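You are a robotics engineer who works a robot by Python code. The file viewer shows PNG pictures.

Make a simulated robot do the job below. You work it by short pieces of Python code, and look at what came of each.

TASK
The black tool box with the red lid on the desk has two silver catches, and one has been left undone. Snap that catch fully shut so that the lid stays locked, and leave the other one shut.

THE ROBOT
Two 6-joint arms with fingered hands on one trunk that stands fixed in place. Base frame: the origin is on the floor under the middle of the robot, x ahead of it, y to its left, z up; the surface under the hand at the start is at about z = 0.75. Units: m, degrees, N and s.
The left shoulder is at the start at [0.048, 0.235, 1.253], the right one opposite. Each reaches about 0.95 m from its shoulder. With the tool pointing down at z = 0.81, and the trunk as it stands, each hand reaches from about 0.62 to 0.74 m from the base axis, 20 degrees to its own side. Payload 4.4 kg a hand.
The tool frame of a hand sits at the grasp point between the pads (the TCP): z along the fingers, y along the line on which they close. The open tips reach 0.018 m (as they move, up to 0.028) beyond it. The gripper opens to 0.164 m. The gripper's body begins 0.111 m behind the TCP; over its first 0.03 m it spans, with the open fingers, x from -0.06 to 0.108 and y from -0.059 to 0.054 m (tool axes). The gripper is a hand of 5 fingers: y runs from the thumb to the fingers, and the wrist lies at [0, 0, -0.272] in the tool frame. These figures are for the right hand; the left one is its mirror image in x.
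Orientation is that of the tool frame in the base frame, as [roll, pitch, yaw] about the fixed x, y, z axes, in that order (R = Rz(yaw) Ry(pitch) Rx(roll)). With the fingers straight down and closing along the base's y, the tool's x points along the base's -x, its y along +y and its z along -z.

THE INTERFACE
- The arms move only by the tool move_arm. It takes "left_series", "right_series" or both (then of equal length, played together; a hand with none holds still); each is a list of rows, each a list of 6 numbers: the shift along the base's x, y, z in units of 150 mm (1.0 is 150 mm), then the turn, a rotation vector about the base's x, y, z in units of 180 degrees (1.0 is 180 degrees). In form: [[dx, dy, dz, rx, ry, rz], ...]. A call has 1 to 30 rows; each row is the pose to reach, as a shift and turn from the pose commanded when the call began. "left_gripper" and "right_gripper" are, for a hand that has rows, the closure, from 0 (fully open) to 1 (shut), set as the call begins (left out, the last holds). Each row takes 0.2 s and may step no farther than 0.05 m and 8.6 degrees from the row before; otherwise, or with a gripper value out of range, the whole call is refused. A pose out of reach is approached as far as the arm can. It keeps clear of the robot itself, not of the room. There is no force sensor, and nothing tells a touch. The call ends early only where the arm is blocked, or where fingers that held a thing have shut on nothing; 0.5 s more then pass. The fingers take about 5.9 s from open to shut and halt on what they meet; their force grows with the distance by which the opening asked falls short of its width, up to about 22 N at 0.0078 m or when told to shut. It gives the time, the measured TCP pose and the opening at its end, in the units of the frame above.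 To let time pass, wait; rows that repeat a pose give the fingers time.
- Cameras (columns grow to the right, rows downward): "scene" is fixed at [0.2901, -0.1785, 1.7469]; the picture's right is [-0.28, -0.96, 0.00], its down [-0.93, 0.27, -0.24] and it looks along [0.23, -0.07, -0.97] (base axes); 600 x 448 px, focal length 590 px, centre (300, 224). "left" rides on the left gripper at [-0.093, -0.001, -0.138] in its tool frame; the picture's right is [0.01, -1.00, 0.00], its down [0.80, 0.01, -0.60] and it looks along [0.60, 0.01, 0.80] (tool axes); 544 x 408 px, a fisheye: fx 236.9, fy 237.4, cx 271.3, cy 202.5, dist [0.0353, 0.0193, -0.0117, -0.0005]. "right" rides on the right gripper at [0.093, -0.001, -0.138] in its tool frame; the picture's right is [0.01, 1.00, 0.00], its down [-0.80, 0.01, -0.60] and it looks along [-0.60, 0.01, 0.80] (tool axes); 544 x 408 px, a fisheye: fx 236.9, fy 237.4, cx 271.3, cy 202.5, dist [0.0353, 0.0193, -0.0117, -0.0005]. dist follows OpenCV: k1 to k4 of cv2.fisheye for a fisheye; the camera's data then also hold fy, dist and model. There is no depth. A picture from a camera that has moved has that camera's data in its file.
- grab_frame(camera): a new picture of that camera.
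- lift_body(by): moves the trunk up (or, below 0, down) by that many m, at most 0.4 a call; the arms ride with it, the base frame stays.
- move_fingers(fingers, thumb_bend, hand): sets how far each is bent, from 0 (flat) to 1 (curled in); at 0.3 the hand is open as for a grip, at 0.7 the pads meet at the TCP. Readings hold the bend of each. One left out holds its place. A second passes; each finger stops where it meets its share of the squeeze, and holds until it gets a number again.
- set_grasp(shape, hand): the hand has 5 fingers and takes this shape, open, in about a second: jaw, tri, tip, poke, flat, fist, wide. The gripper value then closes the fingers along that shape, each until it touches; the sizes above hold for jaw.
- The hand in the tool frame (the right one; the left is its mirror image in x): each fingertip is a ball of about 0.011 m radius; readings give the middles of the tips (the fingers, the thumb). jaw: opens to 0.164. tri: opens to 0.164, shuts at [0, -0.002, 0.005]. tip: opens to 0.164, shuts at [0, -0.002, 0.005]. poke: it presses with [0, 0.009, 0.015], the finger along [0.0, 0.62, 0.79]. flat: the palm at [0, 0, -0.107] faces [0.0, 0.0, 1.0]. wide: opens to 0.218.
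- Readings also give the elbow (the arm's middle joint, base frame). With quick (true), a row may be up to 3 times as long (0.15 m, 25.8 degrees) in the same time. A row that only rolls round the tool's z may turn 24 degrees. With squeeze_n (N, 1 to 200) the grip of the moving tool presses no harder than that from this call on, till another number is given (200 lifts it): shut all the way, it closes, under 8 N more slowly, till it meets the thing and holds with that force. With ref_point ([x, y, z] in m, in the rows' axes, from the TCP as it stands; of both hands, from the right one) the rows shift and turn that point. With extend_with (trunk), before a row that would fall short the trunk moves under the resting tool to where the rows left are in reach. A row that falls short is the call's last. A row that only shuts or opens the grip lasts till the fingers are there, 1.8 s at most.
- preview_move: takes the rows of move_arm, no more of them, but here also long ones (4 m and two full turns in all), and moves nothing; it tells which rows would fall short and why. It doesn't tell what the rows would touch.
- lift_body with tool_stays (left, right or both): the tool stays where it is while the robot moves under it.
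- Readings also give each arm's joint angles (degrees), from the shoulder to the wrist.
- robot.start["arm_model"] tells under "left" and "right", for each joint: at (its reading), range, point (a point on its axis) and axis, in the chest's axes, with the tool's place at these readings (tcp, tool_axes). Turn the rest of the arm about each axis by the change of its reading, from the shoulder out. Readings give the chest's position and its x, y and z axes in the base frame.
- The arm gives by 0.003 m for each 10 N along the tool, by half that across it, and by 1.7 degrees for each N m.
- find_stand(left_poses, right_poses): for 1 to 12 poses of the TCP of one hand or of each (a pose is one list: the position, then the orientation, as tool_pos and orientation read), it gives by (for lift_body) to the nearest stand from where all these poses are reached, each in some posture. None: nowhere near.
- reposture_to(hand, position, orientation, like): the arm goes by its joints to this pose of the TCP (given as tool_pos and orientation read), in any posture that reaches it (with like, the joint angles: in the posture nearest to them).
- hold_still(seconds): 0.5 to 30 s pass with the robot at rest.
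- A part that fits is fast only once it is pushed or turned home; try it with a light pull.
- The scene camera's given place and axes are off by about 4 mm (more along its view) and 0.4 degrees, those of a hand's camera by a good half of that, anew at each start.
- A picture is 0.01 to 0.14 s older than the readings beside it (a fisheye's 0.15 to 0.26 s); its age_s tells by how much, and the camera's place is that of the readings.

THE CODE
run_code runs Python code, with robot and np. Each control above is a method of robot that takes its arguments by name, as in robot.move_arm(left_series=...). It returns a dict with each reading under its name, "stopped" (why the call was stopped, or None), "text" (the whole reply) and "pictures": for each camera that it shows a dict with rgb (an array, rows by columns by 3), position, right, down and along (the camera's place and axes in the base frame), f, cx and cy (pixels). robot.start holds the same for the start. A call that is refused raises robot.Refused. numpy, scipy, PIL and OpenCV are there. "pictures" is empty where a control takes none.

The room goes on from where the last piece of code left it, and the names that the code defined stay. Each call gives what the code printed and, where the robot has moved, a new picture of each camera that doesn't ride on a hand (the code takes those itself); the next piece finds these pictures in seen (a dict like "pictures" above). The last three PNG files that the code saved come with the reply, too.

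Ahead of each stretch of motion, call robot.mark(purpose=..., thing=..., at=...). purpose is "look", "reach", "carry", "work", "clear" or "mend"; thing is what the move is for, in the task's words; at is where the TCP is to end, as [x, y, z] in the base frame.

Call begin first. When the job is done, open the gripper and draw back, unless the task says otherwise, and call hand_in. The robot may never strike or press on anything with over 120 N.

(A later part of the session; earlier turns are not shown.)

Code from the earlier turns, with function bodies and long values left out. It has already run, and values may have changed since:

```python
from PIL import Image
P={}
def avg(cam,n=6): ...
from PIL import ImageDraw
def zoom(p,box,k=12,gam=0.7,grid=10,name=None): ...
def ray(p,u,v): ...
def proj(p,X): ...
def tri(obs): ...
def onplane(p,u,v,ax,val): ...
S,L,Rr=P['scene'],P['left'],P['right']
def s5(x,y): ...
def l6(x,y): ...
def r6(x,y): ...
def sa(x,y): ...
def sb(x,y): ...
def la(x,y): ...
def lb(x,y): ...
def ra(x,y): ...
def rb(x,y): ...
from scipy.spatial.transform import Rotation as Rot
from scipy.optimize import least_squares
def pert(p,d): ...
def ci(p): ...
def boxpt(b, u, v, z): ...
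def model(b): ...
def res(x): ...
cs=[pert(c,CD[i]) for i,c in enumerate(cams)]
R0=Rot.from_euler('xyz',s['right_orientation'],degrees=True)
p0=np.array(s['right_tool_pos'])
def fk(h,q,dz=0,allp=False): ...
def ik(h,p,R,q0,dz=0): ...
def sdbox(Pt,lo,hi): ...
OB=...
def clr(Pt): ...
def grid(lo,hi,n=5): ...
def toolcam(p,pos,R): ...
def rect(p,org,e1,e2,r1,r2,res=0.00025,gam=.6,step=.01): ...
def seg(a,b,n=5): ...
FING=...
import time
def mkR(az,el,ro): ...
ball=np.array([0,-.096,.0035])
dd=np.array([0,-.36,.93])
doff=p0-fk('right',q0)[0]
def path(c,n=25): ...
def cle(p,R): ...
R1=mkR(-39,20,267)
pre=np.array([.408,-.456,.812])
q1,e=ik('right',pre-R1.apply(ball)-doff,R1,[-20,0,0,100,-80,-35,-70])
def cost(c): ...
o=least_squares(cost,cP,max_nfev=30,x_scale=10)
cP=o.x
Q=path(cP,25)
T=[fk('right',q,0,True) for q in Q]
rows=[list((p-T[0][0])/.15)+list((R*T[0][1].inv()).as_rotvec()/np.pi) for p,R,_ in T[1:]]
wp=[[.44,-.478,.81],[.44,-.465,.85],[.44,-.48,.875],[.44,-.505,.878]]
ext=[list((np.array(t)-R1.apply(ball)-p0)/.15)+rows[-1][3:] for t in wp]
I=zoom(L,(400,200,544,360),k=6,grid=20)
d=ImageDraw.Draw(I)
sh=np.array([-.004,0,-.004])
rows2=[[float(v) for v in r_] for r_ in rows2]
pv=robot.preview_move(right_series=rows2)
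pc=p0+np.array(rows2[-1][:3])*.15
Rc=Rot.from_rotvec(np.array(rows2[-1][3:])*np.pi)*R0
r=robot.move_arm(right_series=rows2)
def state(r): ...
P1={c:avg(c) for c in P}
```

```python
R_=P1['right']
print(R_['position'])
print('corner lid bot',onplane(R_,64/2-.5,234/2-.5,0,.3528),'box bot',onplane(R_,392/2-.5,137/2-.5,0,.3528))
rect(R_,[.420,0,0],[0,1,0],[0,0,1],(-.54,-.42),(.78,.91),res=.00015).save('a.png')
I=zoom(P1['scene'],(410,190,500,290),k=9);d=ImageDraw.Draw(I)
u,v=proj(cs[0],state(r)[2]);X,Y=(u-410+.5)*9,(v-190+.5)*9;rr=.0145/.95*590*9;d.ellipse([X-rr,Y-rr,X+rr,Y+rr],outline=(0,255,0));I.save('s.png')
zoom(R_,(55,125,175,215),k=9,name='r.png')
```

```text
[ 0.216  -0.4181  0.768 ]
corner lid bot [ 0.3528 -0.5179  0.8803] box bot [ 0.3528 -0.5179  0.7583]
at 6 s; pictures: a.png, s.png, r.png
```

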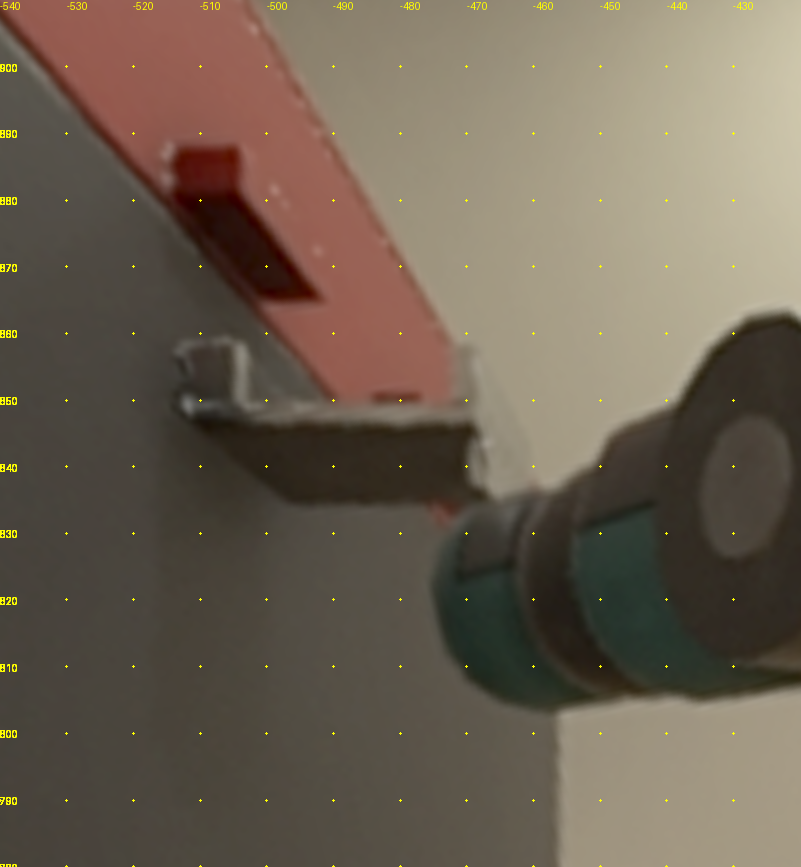

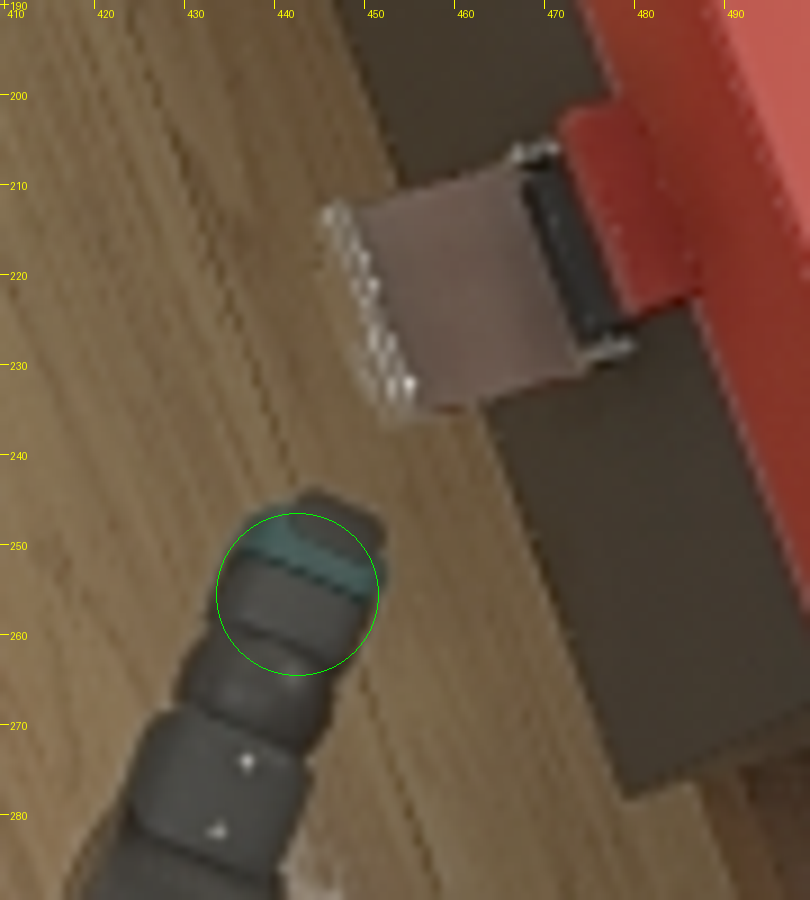

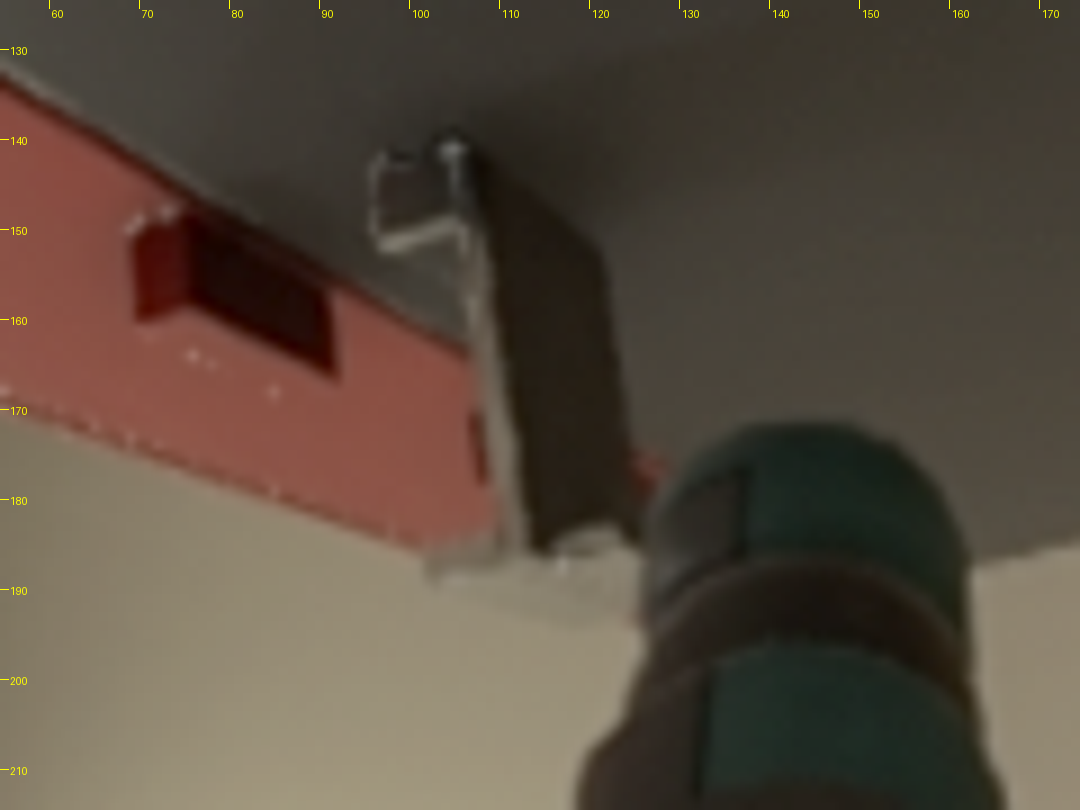

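```python
def drawball(d,p,X,rad,box,k,col=(0,255,0)):
    v=X-p['position'];v/=np.linalg.norm(v);a=np.cross(v,[0,0,1.]);a/=np.linalg.norm(a);b=np.cross(v,a)
    pts=[tuple((proj(p,X+rad*(np.cos(t)*a+np.sin(t)*b))-box[:2]+.5)*k) for t in np.linspace(0,2*np.pi,40)]
    d.line(pts,fill=col)
p_,Rm,th=state(r)
b1=np.array([95,150,185,260]);b2=np.array([350,105,440,215])
A=zoom(R_,tuple(b1),k=7);Bm=zoom(R_,tuple(b2),k=7)
drawball(ImageDraw.Draw(A),R_,th,.0145,b1,7)
for t in r['right_fingertips'][:4]: drawball(ImageDraw.Draw(Bm),R_,p_+Rm.apply(t),.011,b2,7)
W=Image.new('RGB',(A.width*2,A.height));W.paste(A,(0,0));W.paste(Bm,(A.width,0));W.save('r.png')
zoom(R_,(170,30,250,110),k=9,name='a.png')
def rz(x,y):return (R_,55+x/9-.5,125+y/9-.5)
for n,(x,y),xx in [('keeper top outer near',(138,322),.422),('keeper bot outer near',(188,303),.422),('keeper bot outer far',(337,380),.458),('plate root near',(470,145),.42),('plate root far',(600,245),.46),('plate tip near',(532,555),.42),('hook tip',(425,578),.42),('ear mid',(420,195),.42),('tab near',(565,565),.426)]:
    print(n,onplane(*rz(x,y),0,xx))
```

```text
keeper top outer near [ 0.422  -0.5052  0.8891]
keeper bot outer near [ 0.422  -0.5054  0.8827]
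keeper bot outer far [ 0.458  -0.5053  0.8831]
plate root near [ 0.42   -0.5118  0.8473]
plate root far [ 0.46   -0.5129  0.8476]
plate tip near [ 0.42   -0.4688  0.8466]
hook tip [ 0.42   -0.4695  0.8584]
ear mid [ 0.42   -0.5081  0.8534]
tab near [ 0.426  -0.4684  0.8455]
at 6 s; pictures: r.png, a.png
```

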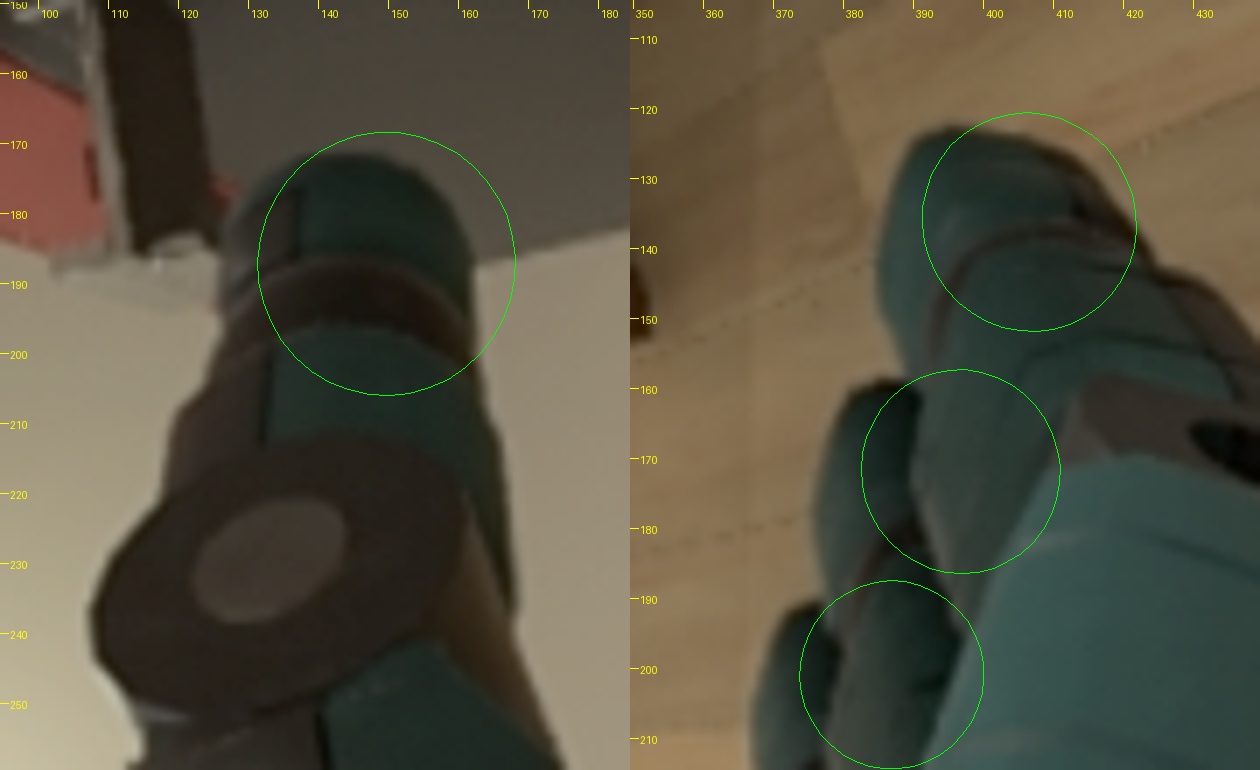

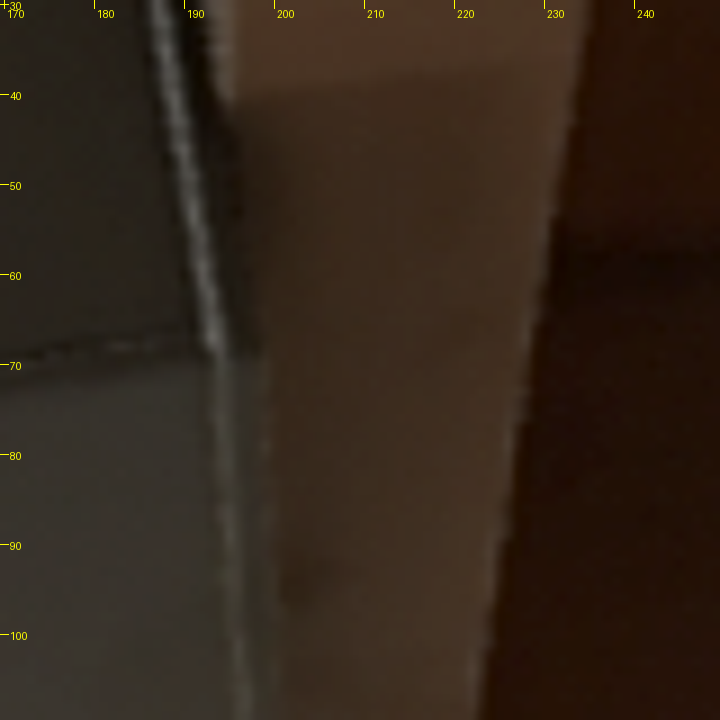

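```python
H=np.array([-.509,.849])
def arc(deg,t=.030,n=.021):
    a=np.radians(deg);return [.440,*(H+t*np.array([np.sin(a),np.cos(a)])+n*np.array([np.cos(a),-np.sin(a)]))]
wp=[[.417,-.466,.812],[.432,-.476,.818],arc(90),arc(72),arc(54),arc(38),arc(24),arc(13),arc(5),[.44,-.4885,.8795],[.44,-.4915,.880]]
p_,Rm,th=state(r)
rows=[[float(v) for v in (np.array(w)-th)/.15]+[0,0,0] for w in wp]
print(np.array(wp).round(4))
pv=robot.preview_move(right_series=rows);print(pv['text']);assert 'every row' in pv['text']
robot.mark(purpose='work',thing='the undone silver catch of the tool box',at=[float(v) for v in p_+np.array(wp[-1])-th])
r=robot.move_arm(right_series=rows);print(r['text']);print('thumb',state(r)[2])
P2={c:avg(c) for c in P}
R_=P2['right']
a=rect(R_,[.420,0,0],[0,1,0],[0,0,1],(-.56,-.44),(.81,.93),res=.00015);b=rect(R_,[.3528,0,0],[0,1,0],[0,0,1],(-.56,-.44),(.81,.93),res=.00015)
W=Image.new('RGB',(a.width*2,a.height));W.paste(a,(0,0));W.paste(b,(a.width,0));W.save('a.png')
a=zoom(P2['scene'],(435,190,500,250));b=zoom(P2['scene'],(400,60,465,120))
W=Image.new('RGB',(a.width*2,a.height));W.paste(a,(0,0));W.paste(b,(a.width,0));W.save('s.png')
zoom(R_,(0,0,544,408),k=2,grid=50,name='r.png')
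```

```text
[[ 0.417  -0.466   0.812 ]
 [ 0.432  -0.476   0.818 ]
 [ 0.44   -0.479   0.828 ]
 [ 0.44   -0.474   0.8383]
 [ 0.44   -0.4724  0.8496]
 [ 0.44   -0.474   0.8597]
 [ 0.44   -0.4776  0.8679]
 [ 0.44   -0.4818  0.8735]
 [ 0.44   -0.4855  0.8771]
 [ 0.44   -0.4885  0.8795]
 [ 0.44   -0.4915  0.88  ]]
every row is in reach
right fingertips at the last pose, as now bent (base frame): [[0.371, -0.477, 0.699], [0.389, -0.455, 0.701], [0.407, -0.434, 0.702], [0.426, -0.412, 0.704], [0.441, -0.492, 0.88]]
time: 8.8
left_tool_pos: [0.6662, -0.0502, 1.0959]
left_orientation: [179.9, 0.2, -180.0]
left_gripper_width: 0.1639
left_shape: jaw
left_bend: [0.3, 0.3]
left_fingertips: [[-0.0429, 0.0925, 0.0061], [-0.0138, 0.094, 0.006], [0.014, 0.0926, 0.0069], [0.0422, 0.0935, 0.0064], [0.0002, -0.0969, 0.0024]]
left_joint angles: [101.9, -2.7, 0.0, 14.3, 20.4, -106.5, 117.6]
left_elbow: [0.3651, 0.0855, 1.3024]
right_tool_pos: [0.4136, -0.4642, 0.7884]
right_orientation: [-110.9, 3.0, -130.2]
right_gripper_width: 0.1639
right_shape: jaw
right_bend: [0.3, 0.3]
right_fingertips: [[0.043, 0.0923, 0.007], [0.0141, 0.0927, 0.0069], [-0.0136, 0.0929, 0.0075], [-0.0423, 0.0929, 0.0071], [0.0, -0.0921, 0.0047]]
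right_joint angles: [-25.9, 6.0, 0.0, 119.0, -47.2, -41.1, -116.9]
right_elbow: [-0.115, -0.2724, 0.9035]
right joints allow a turn about the tool's z of: [290.0, -50.0]
trunk travel left (down, up): [-0.482, 0.26]
chest position: [0.0146, -0.0046, 1.228]
chest axes: [[0.9996, 0.0, -0.03], [0.0, 1.0, 0.0028], [0.03, -0.0028, 0.9995]]
thumb [ 0.43919874 -0.49161328  0.87264795]
at 9 s; pictures: scene, a.png, s.png, r.png
```

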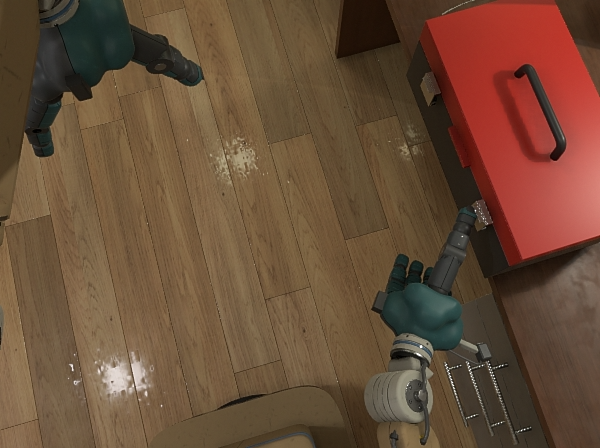

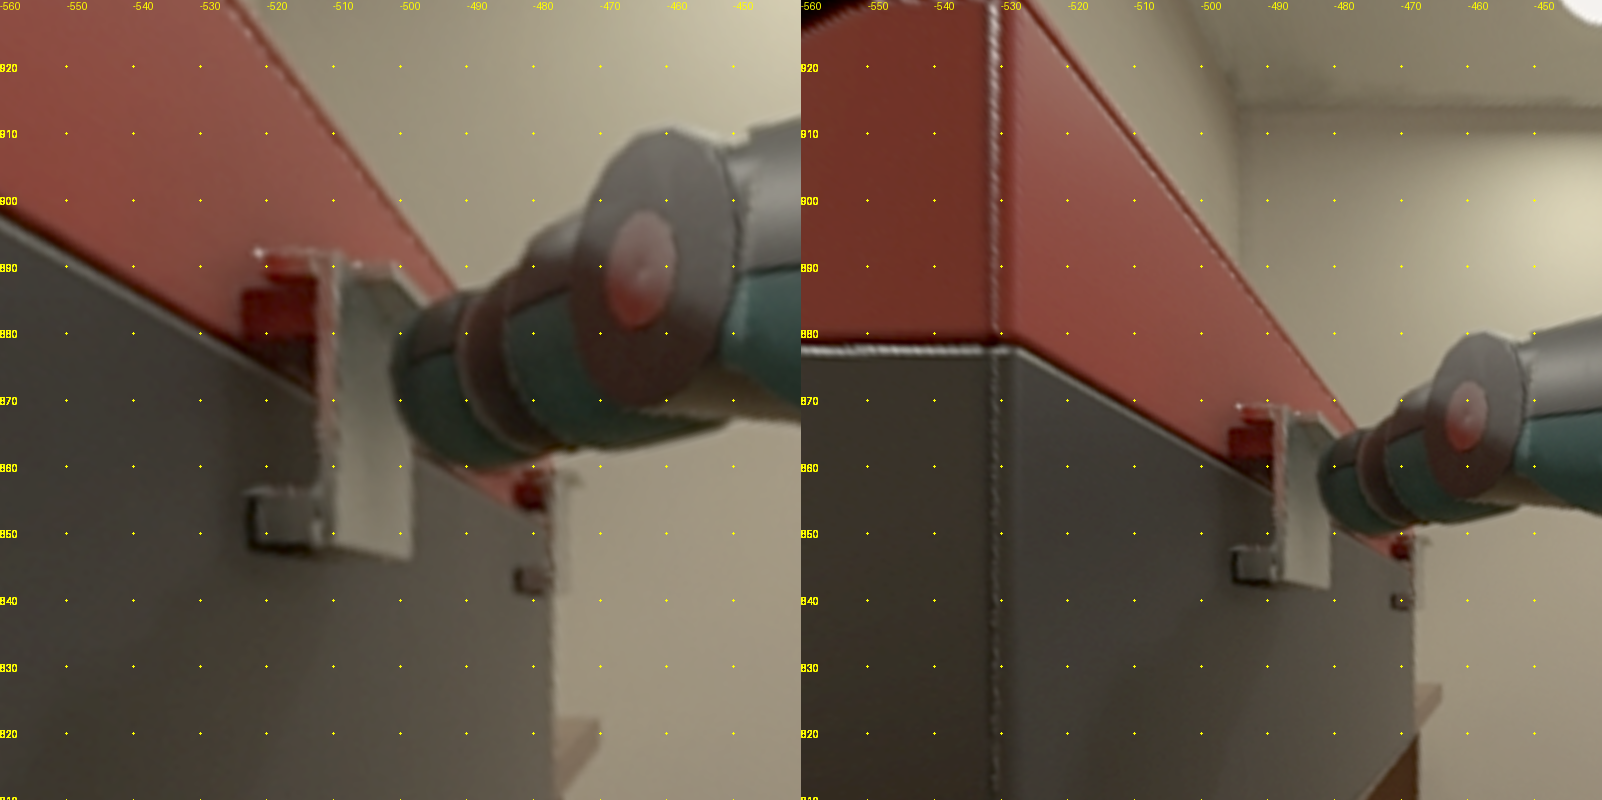

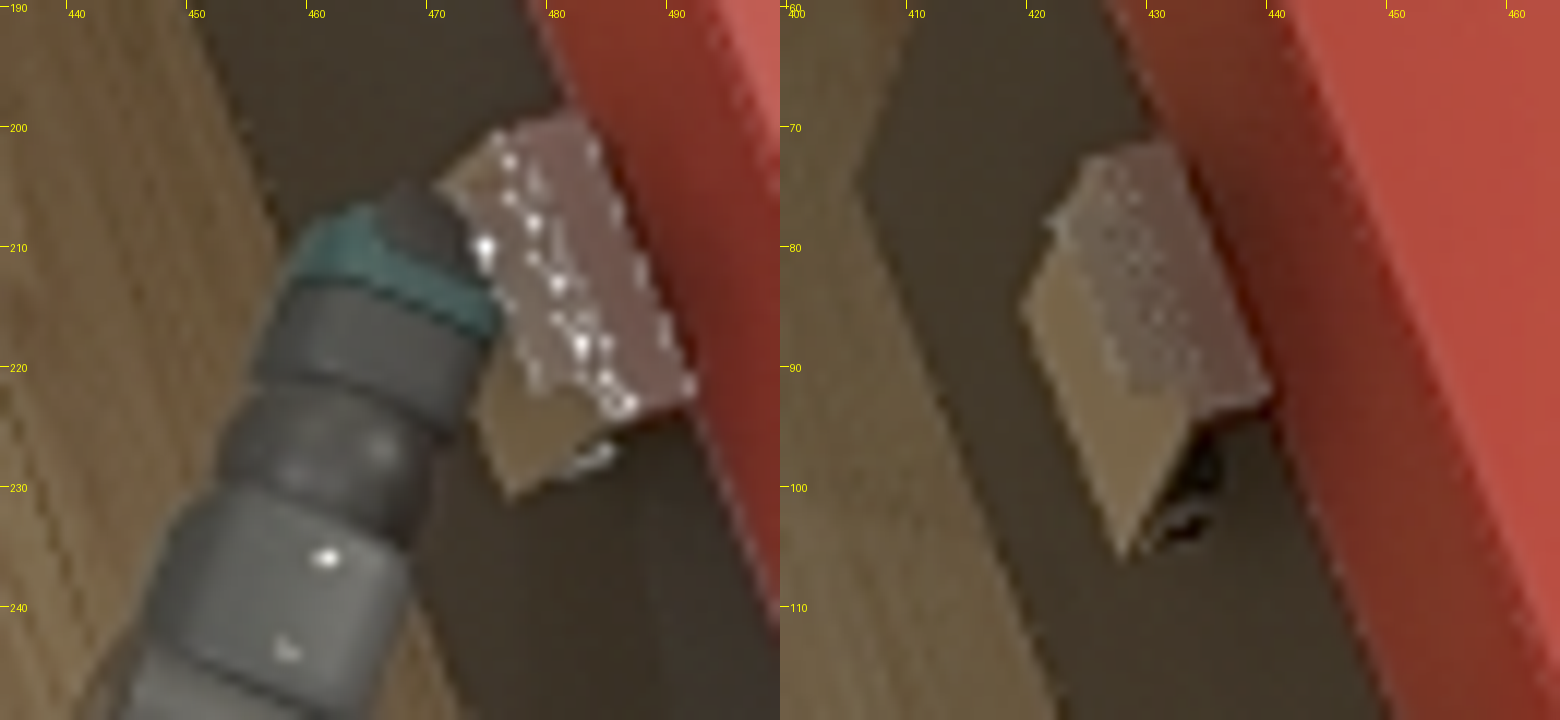

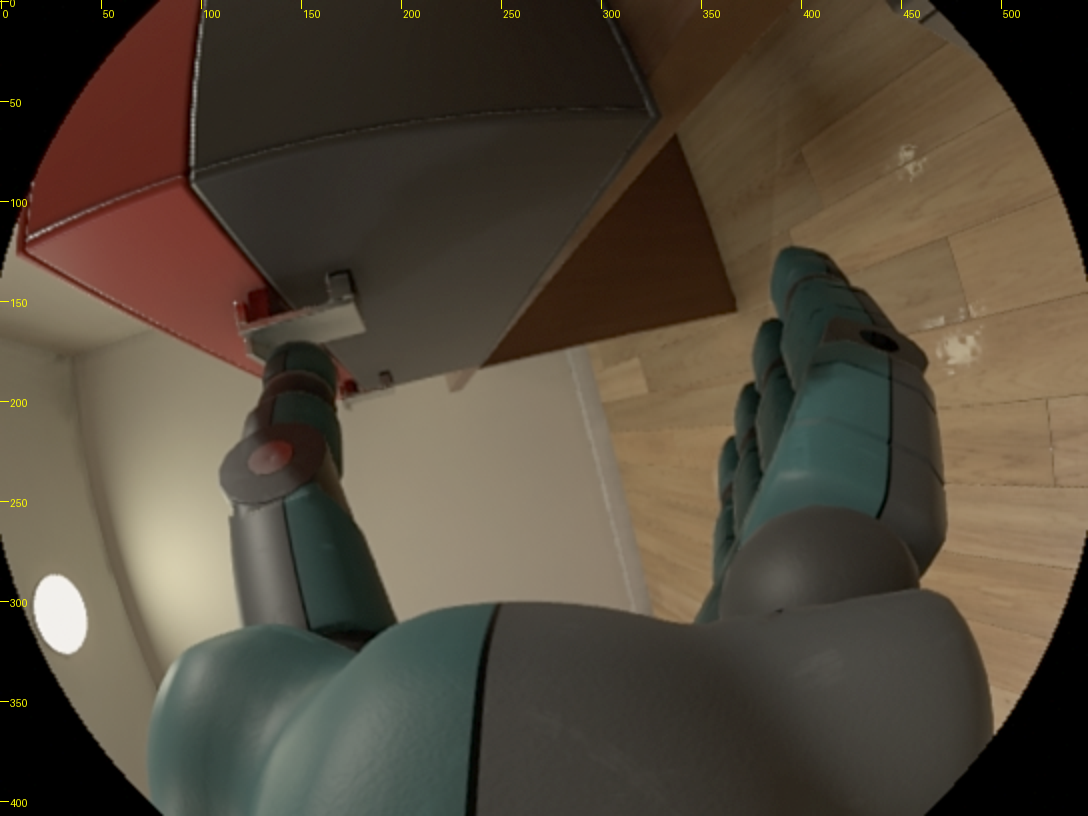

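```python
a=rect(R_,[.420,0,0],[0,1,0],[0,0,1],(-.535,-.485),(.84,.90),res=.00007,step=.005);b=rect(R_,[.644,0,0],[0,1,0],[0,0,1],(-.535,-.485),(.84,.90),res=.00007,step=.005)
W=Image.new('RGB',(a.width*2,a.height));W.paste(a,(0,0));W.paste(b,(a.width,0));W.save('a.png')
a=zoom(P2['left'],(420,180,485,245));b=zoom(P2['left'],(460,100,525,165))
W=Image.new('RGB',(a.width*2,a.height));W.paste(a,(0,0));W.paste(b,(a.width,0));W.save('l.png')
p_,Rm,th=state(r)
back=[[-.001,.008,-.001],[-.005,.022,0],[-.012,.040,.004],[-.02,.058,.011],[-.027,.073,.019],[-.03,.08,.024]]
rz_=[0,1.5,4,7,9.5,11]
rows=[];q=np.array(r['right_joint angles'])
for b_,a_ in zip(back,rz_):
    dR=Rot.from_euler('z',a_,degrees=True);pp=th+b_-(dR*Rm).apply(r['right_fingertips'][4])
    rows.append([float(v) for v in list((pp-p_)/.15)+list(dR.as_rotvec()/np.pi)])
    q,e=ik('right',pp-doff,dR*Rm,q);print(q.round(0),round(e,4),round(cle(pp,dR*Rm),3))
print(robot.preview_move(right_series=rows)['text'])
```

```text
[ -26.    3.    0.  120.  -47.  -40. -119.] 0.0 0.011
[ -28.    1.    0.  121.  -47.  -38. -122.] 0.0 0.012
[ -31.   -2.    0.  123.  -45.  -34. -127.] 0.0 0.021
[ -34.   -4.    0.  126.  -40.  -30. -134.] 0.0 0.038
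[ -37.   -7.    0.  128.  -35.  -27. -141.] 0.0 0.055
[ -38.   -7.    0.  129.  -31.  -26. -146.] 0.0 0.064
every row is in reach
right fingertips at the last pose, as now bent (base frame): [[0.339, -0.411, 0.723], [0.353, -0.386, 0.725], [0.367, -0.361, 0.726], [0.381, -0.336, 0.728], [0.41, -0.411, 0.9]]
at 9 s; pictures: scene, a.png, l.png
```

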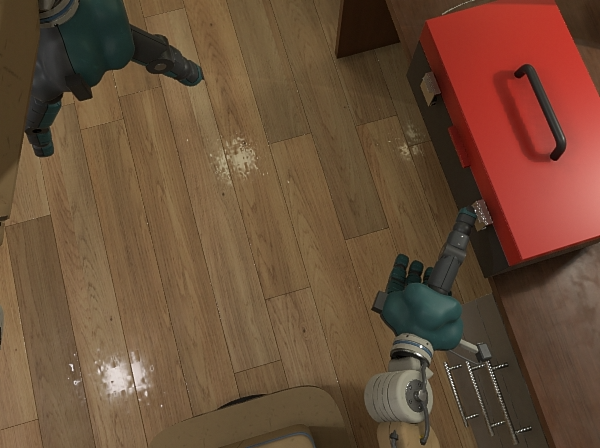

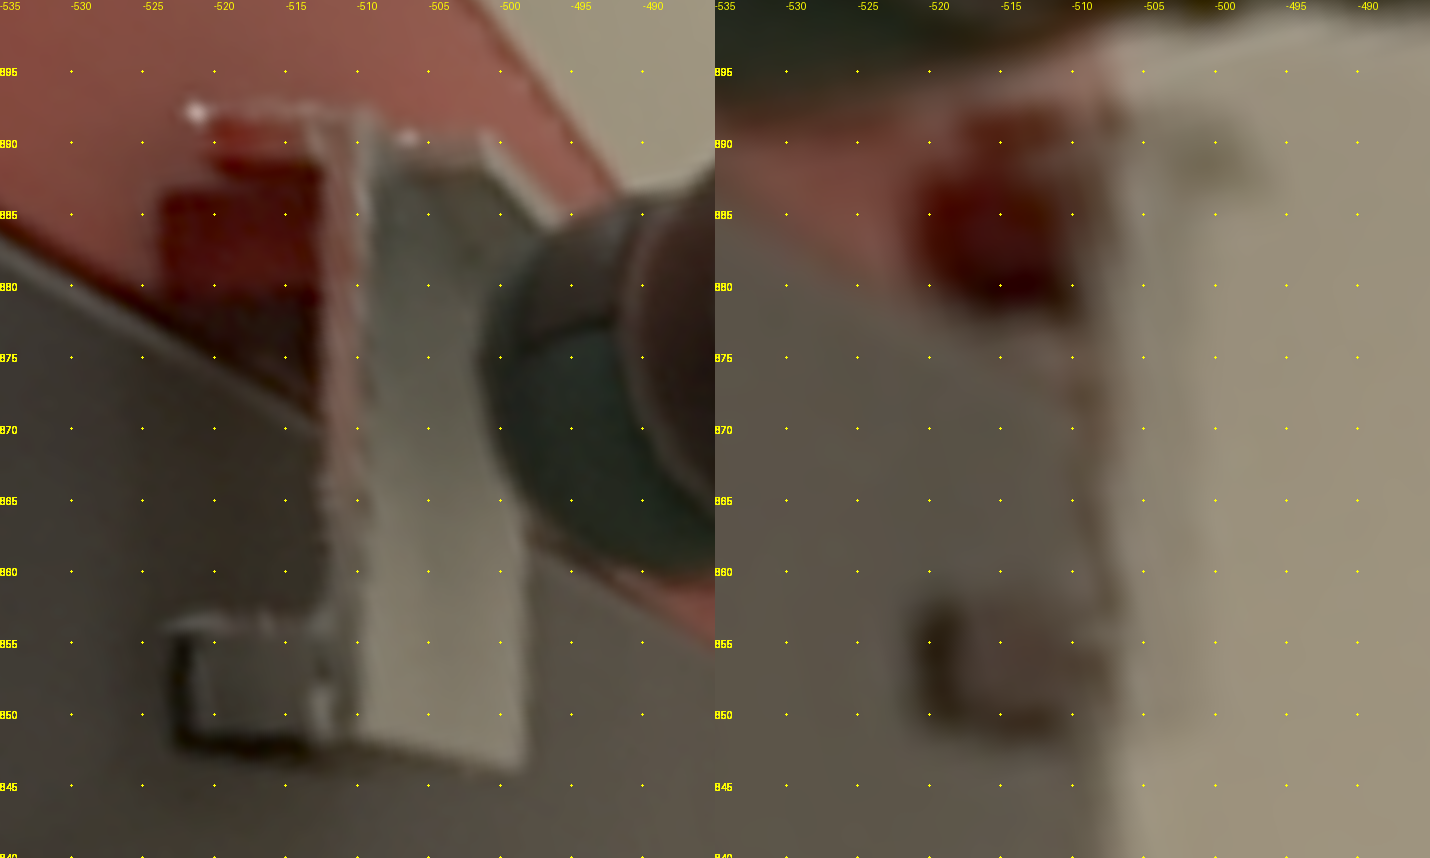

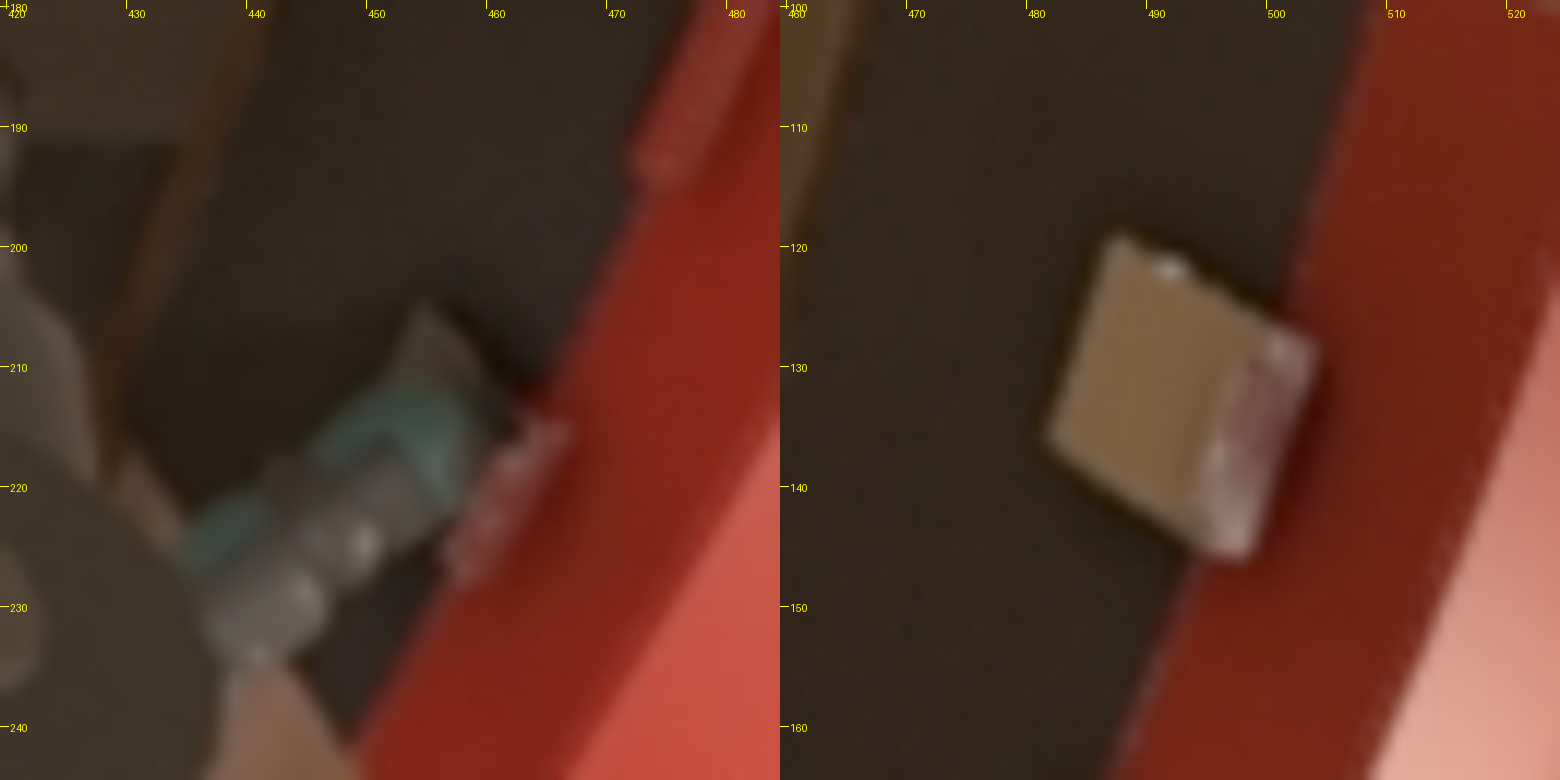

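```python
back=[[-.001,.006,-.005],[-.005,.020,-.007],[-.012,.040,-.002],[-.02,.058,.008],[-.027,.073,.018],[-.03,.08,.024]]
rows=[]
for b_,a_ in zip(back,rz_):
    dR=Rot.from_euler('z',a_,degrees=True);pp=th+b_-(dR*Rm).apply(r['right_fingertips'][4])
    rows.append([float(v) for v in list((pp-p_)/.15)+list(dR.as_rotvec()/np.pi)])
pv=robot.preview_move(right_series=rows);print(pv['text']);assert 'every row' in pv['text']
robot.mark(purpose='clear',thing='the silver catch of the tool box',at=[float(v) for v in pp])
r=robot.move_arm(right_series=rows);print(r['stopped'],r['right_tool_pos'],r['right_gripper_width'],r['right_fingertips'][4],'thumb',state(r)[2])
time.sleep(1.5)
P3={c:avg(c) for c in P}
R_=P3['right']
a=rect(R_,[.420,0,0],[0,1,0],[0,0,1],(-.54,-.475),(.835,.905),res=.00009,step=.005);b=rect(R_,[.644,0,0],[0,1,0],[0,0,1],(-.54,-.475),(.835,.905),res=.00009,step=.005)
W=Image.new('RGB',(a.width*2,a.height));W.paste(a,(0,0));W.paste(b,(a.width,0));W.save('a.png')
a=zoom(P3['scene'],(445,185,510,245));b=zoom(P3['scene'],(400,60,465,120))
W=Image.new('RGB',(a.width*2,a.height));W.paste(a,(0,0));W.paste(b,(a.width,0));W.save('s.png')
zoom(P3['left'],(400,60,544,290),k=5,grid=20,name='l.png')
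```

```text
every row is in reach
right fingertips at the last pose, as now bent (base frame): [[0.339, -0.411, 0.723], [0.353, -0.386, 0.725], [0.367, -0.361, 0.726], [0.381, -0.336, 0.728], [0.41, -0.411, 0.9]]
None [0.3797, -0.3898, 0.8158] 0.1639 [0.0004, -0.0966, 0.0034] thumb [ 0.40970236 -0.41163799  0.9050538 ]
at 10 s; pictures: scene, a.png, s.png, l.png
```

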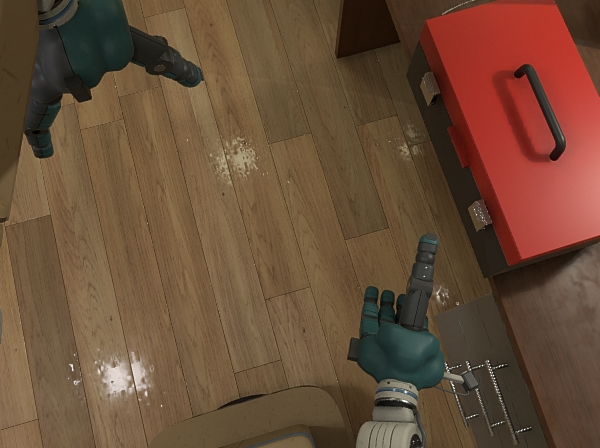

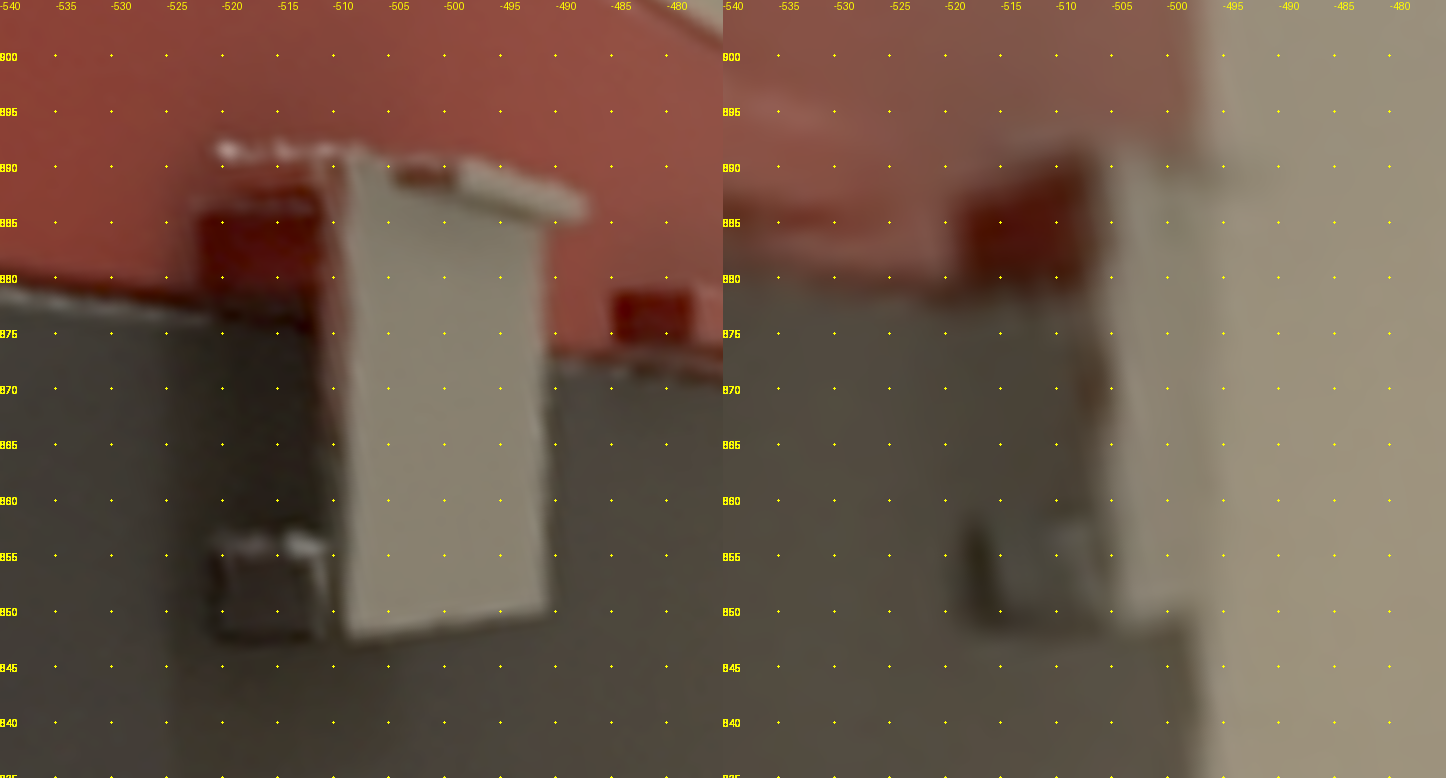

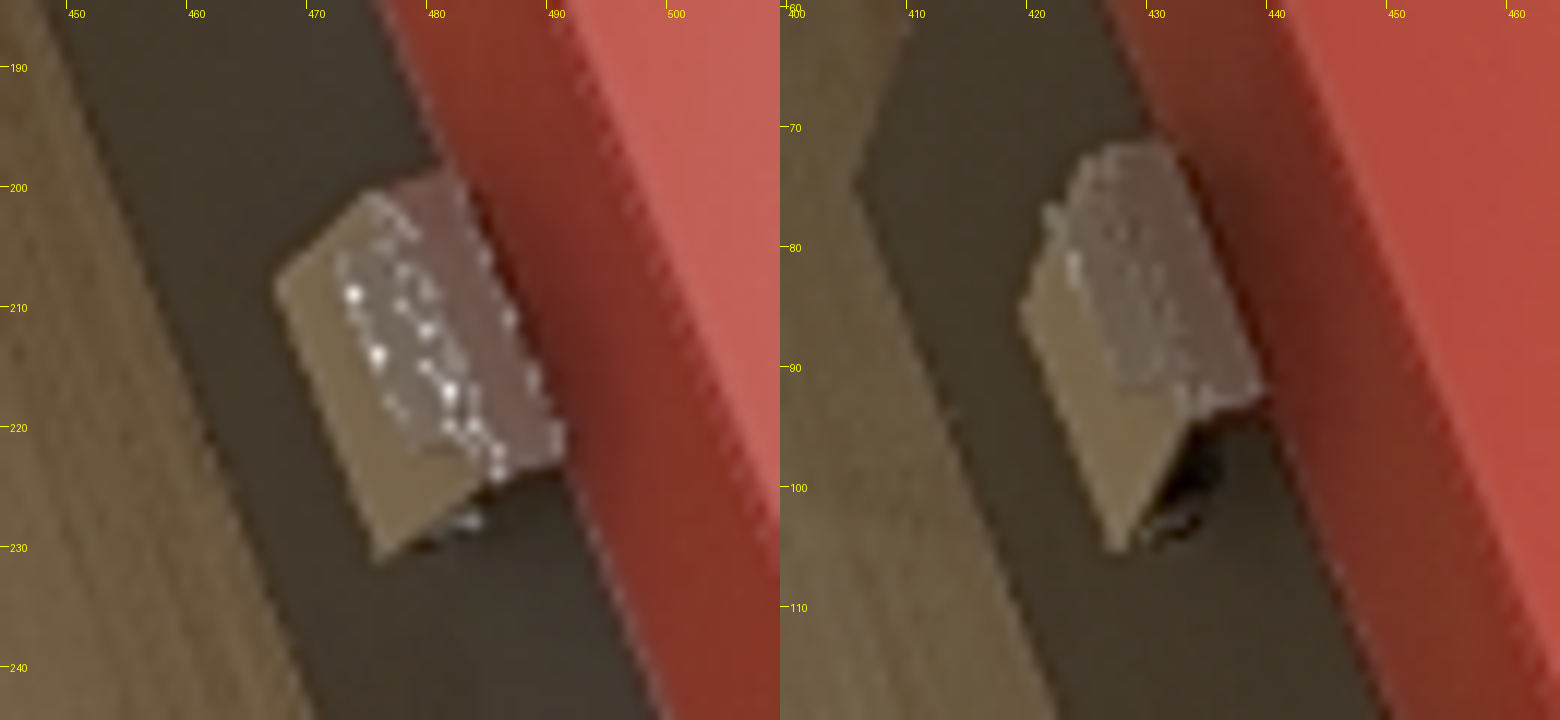

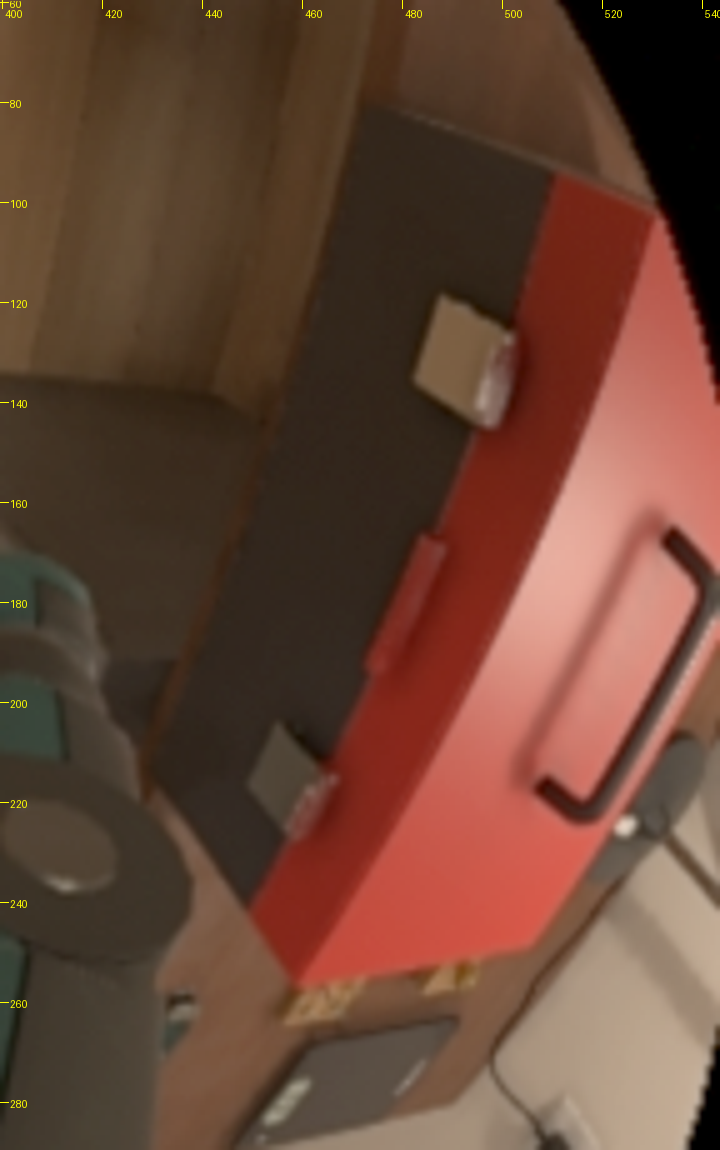

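Request:
hand_in()

```text
Handed in.
```

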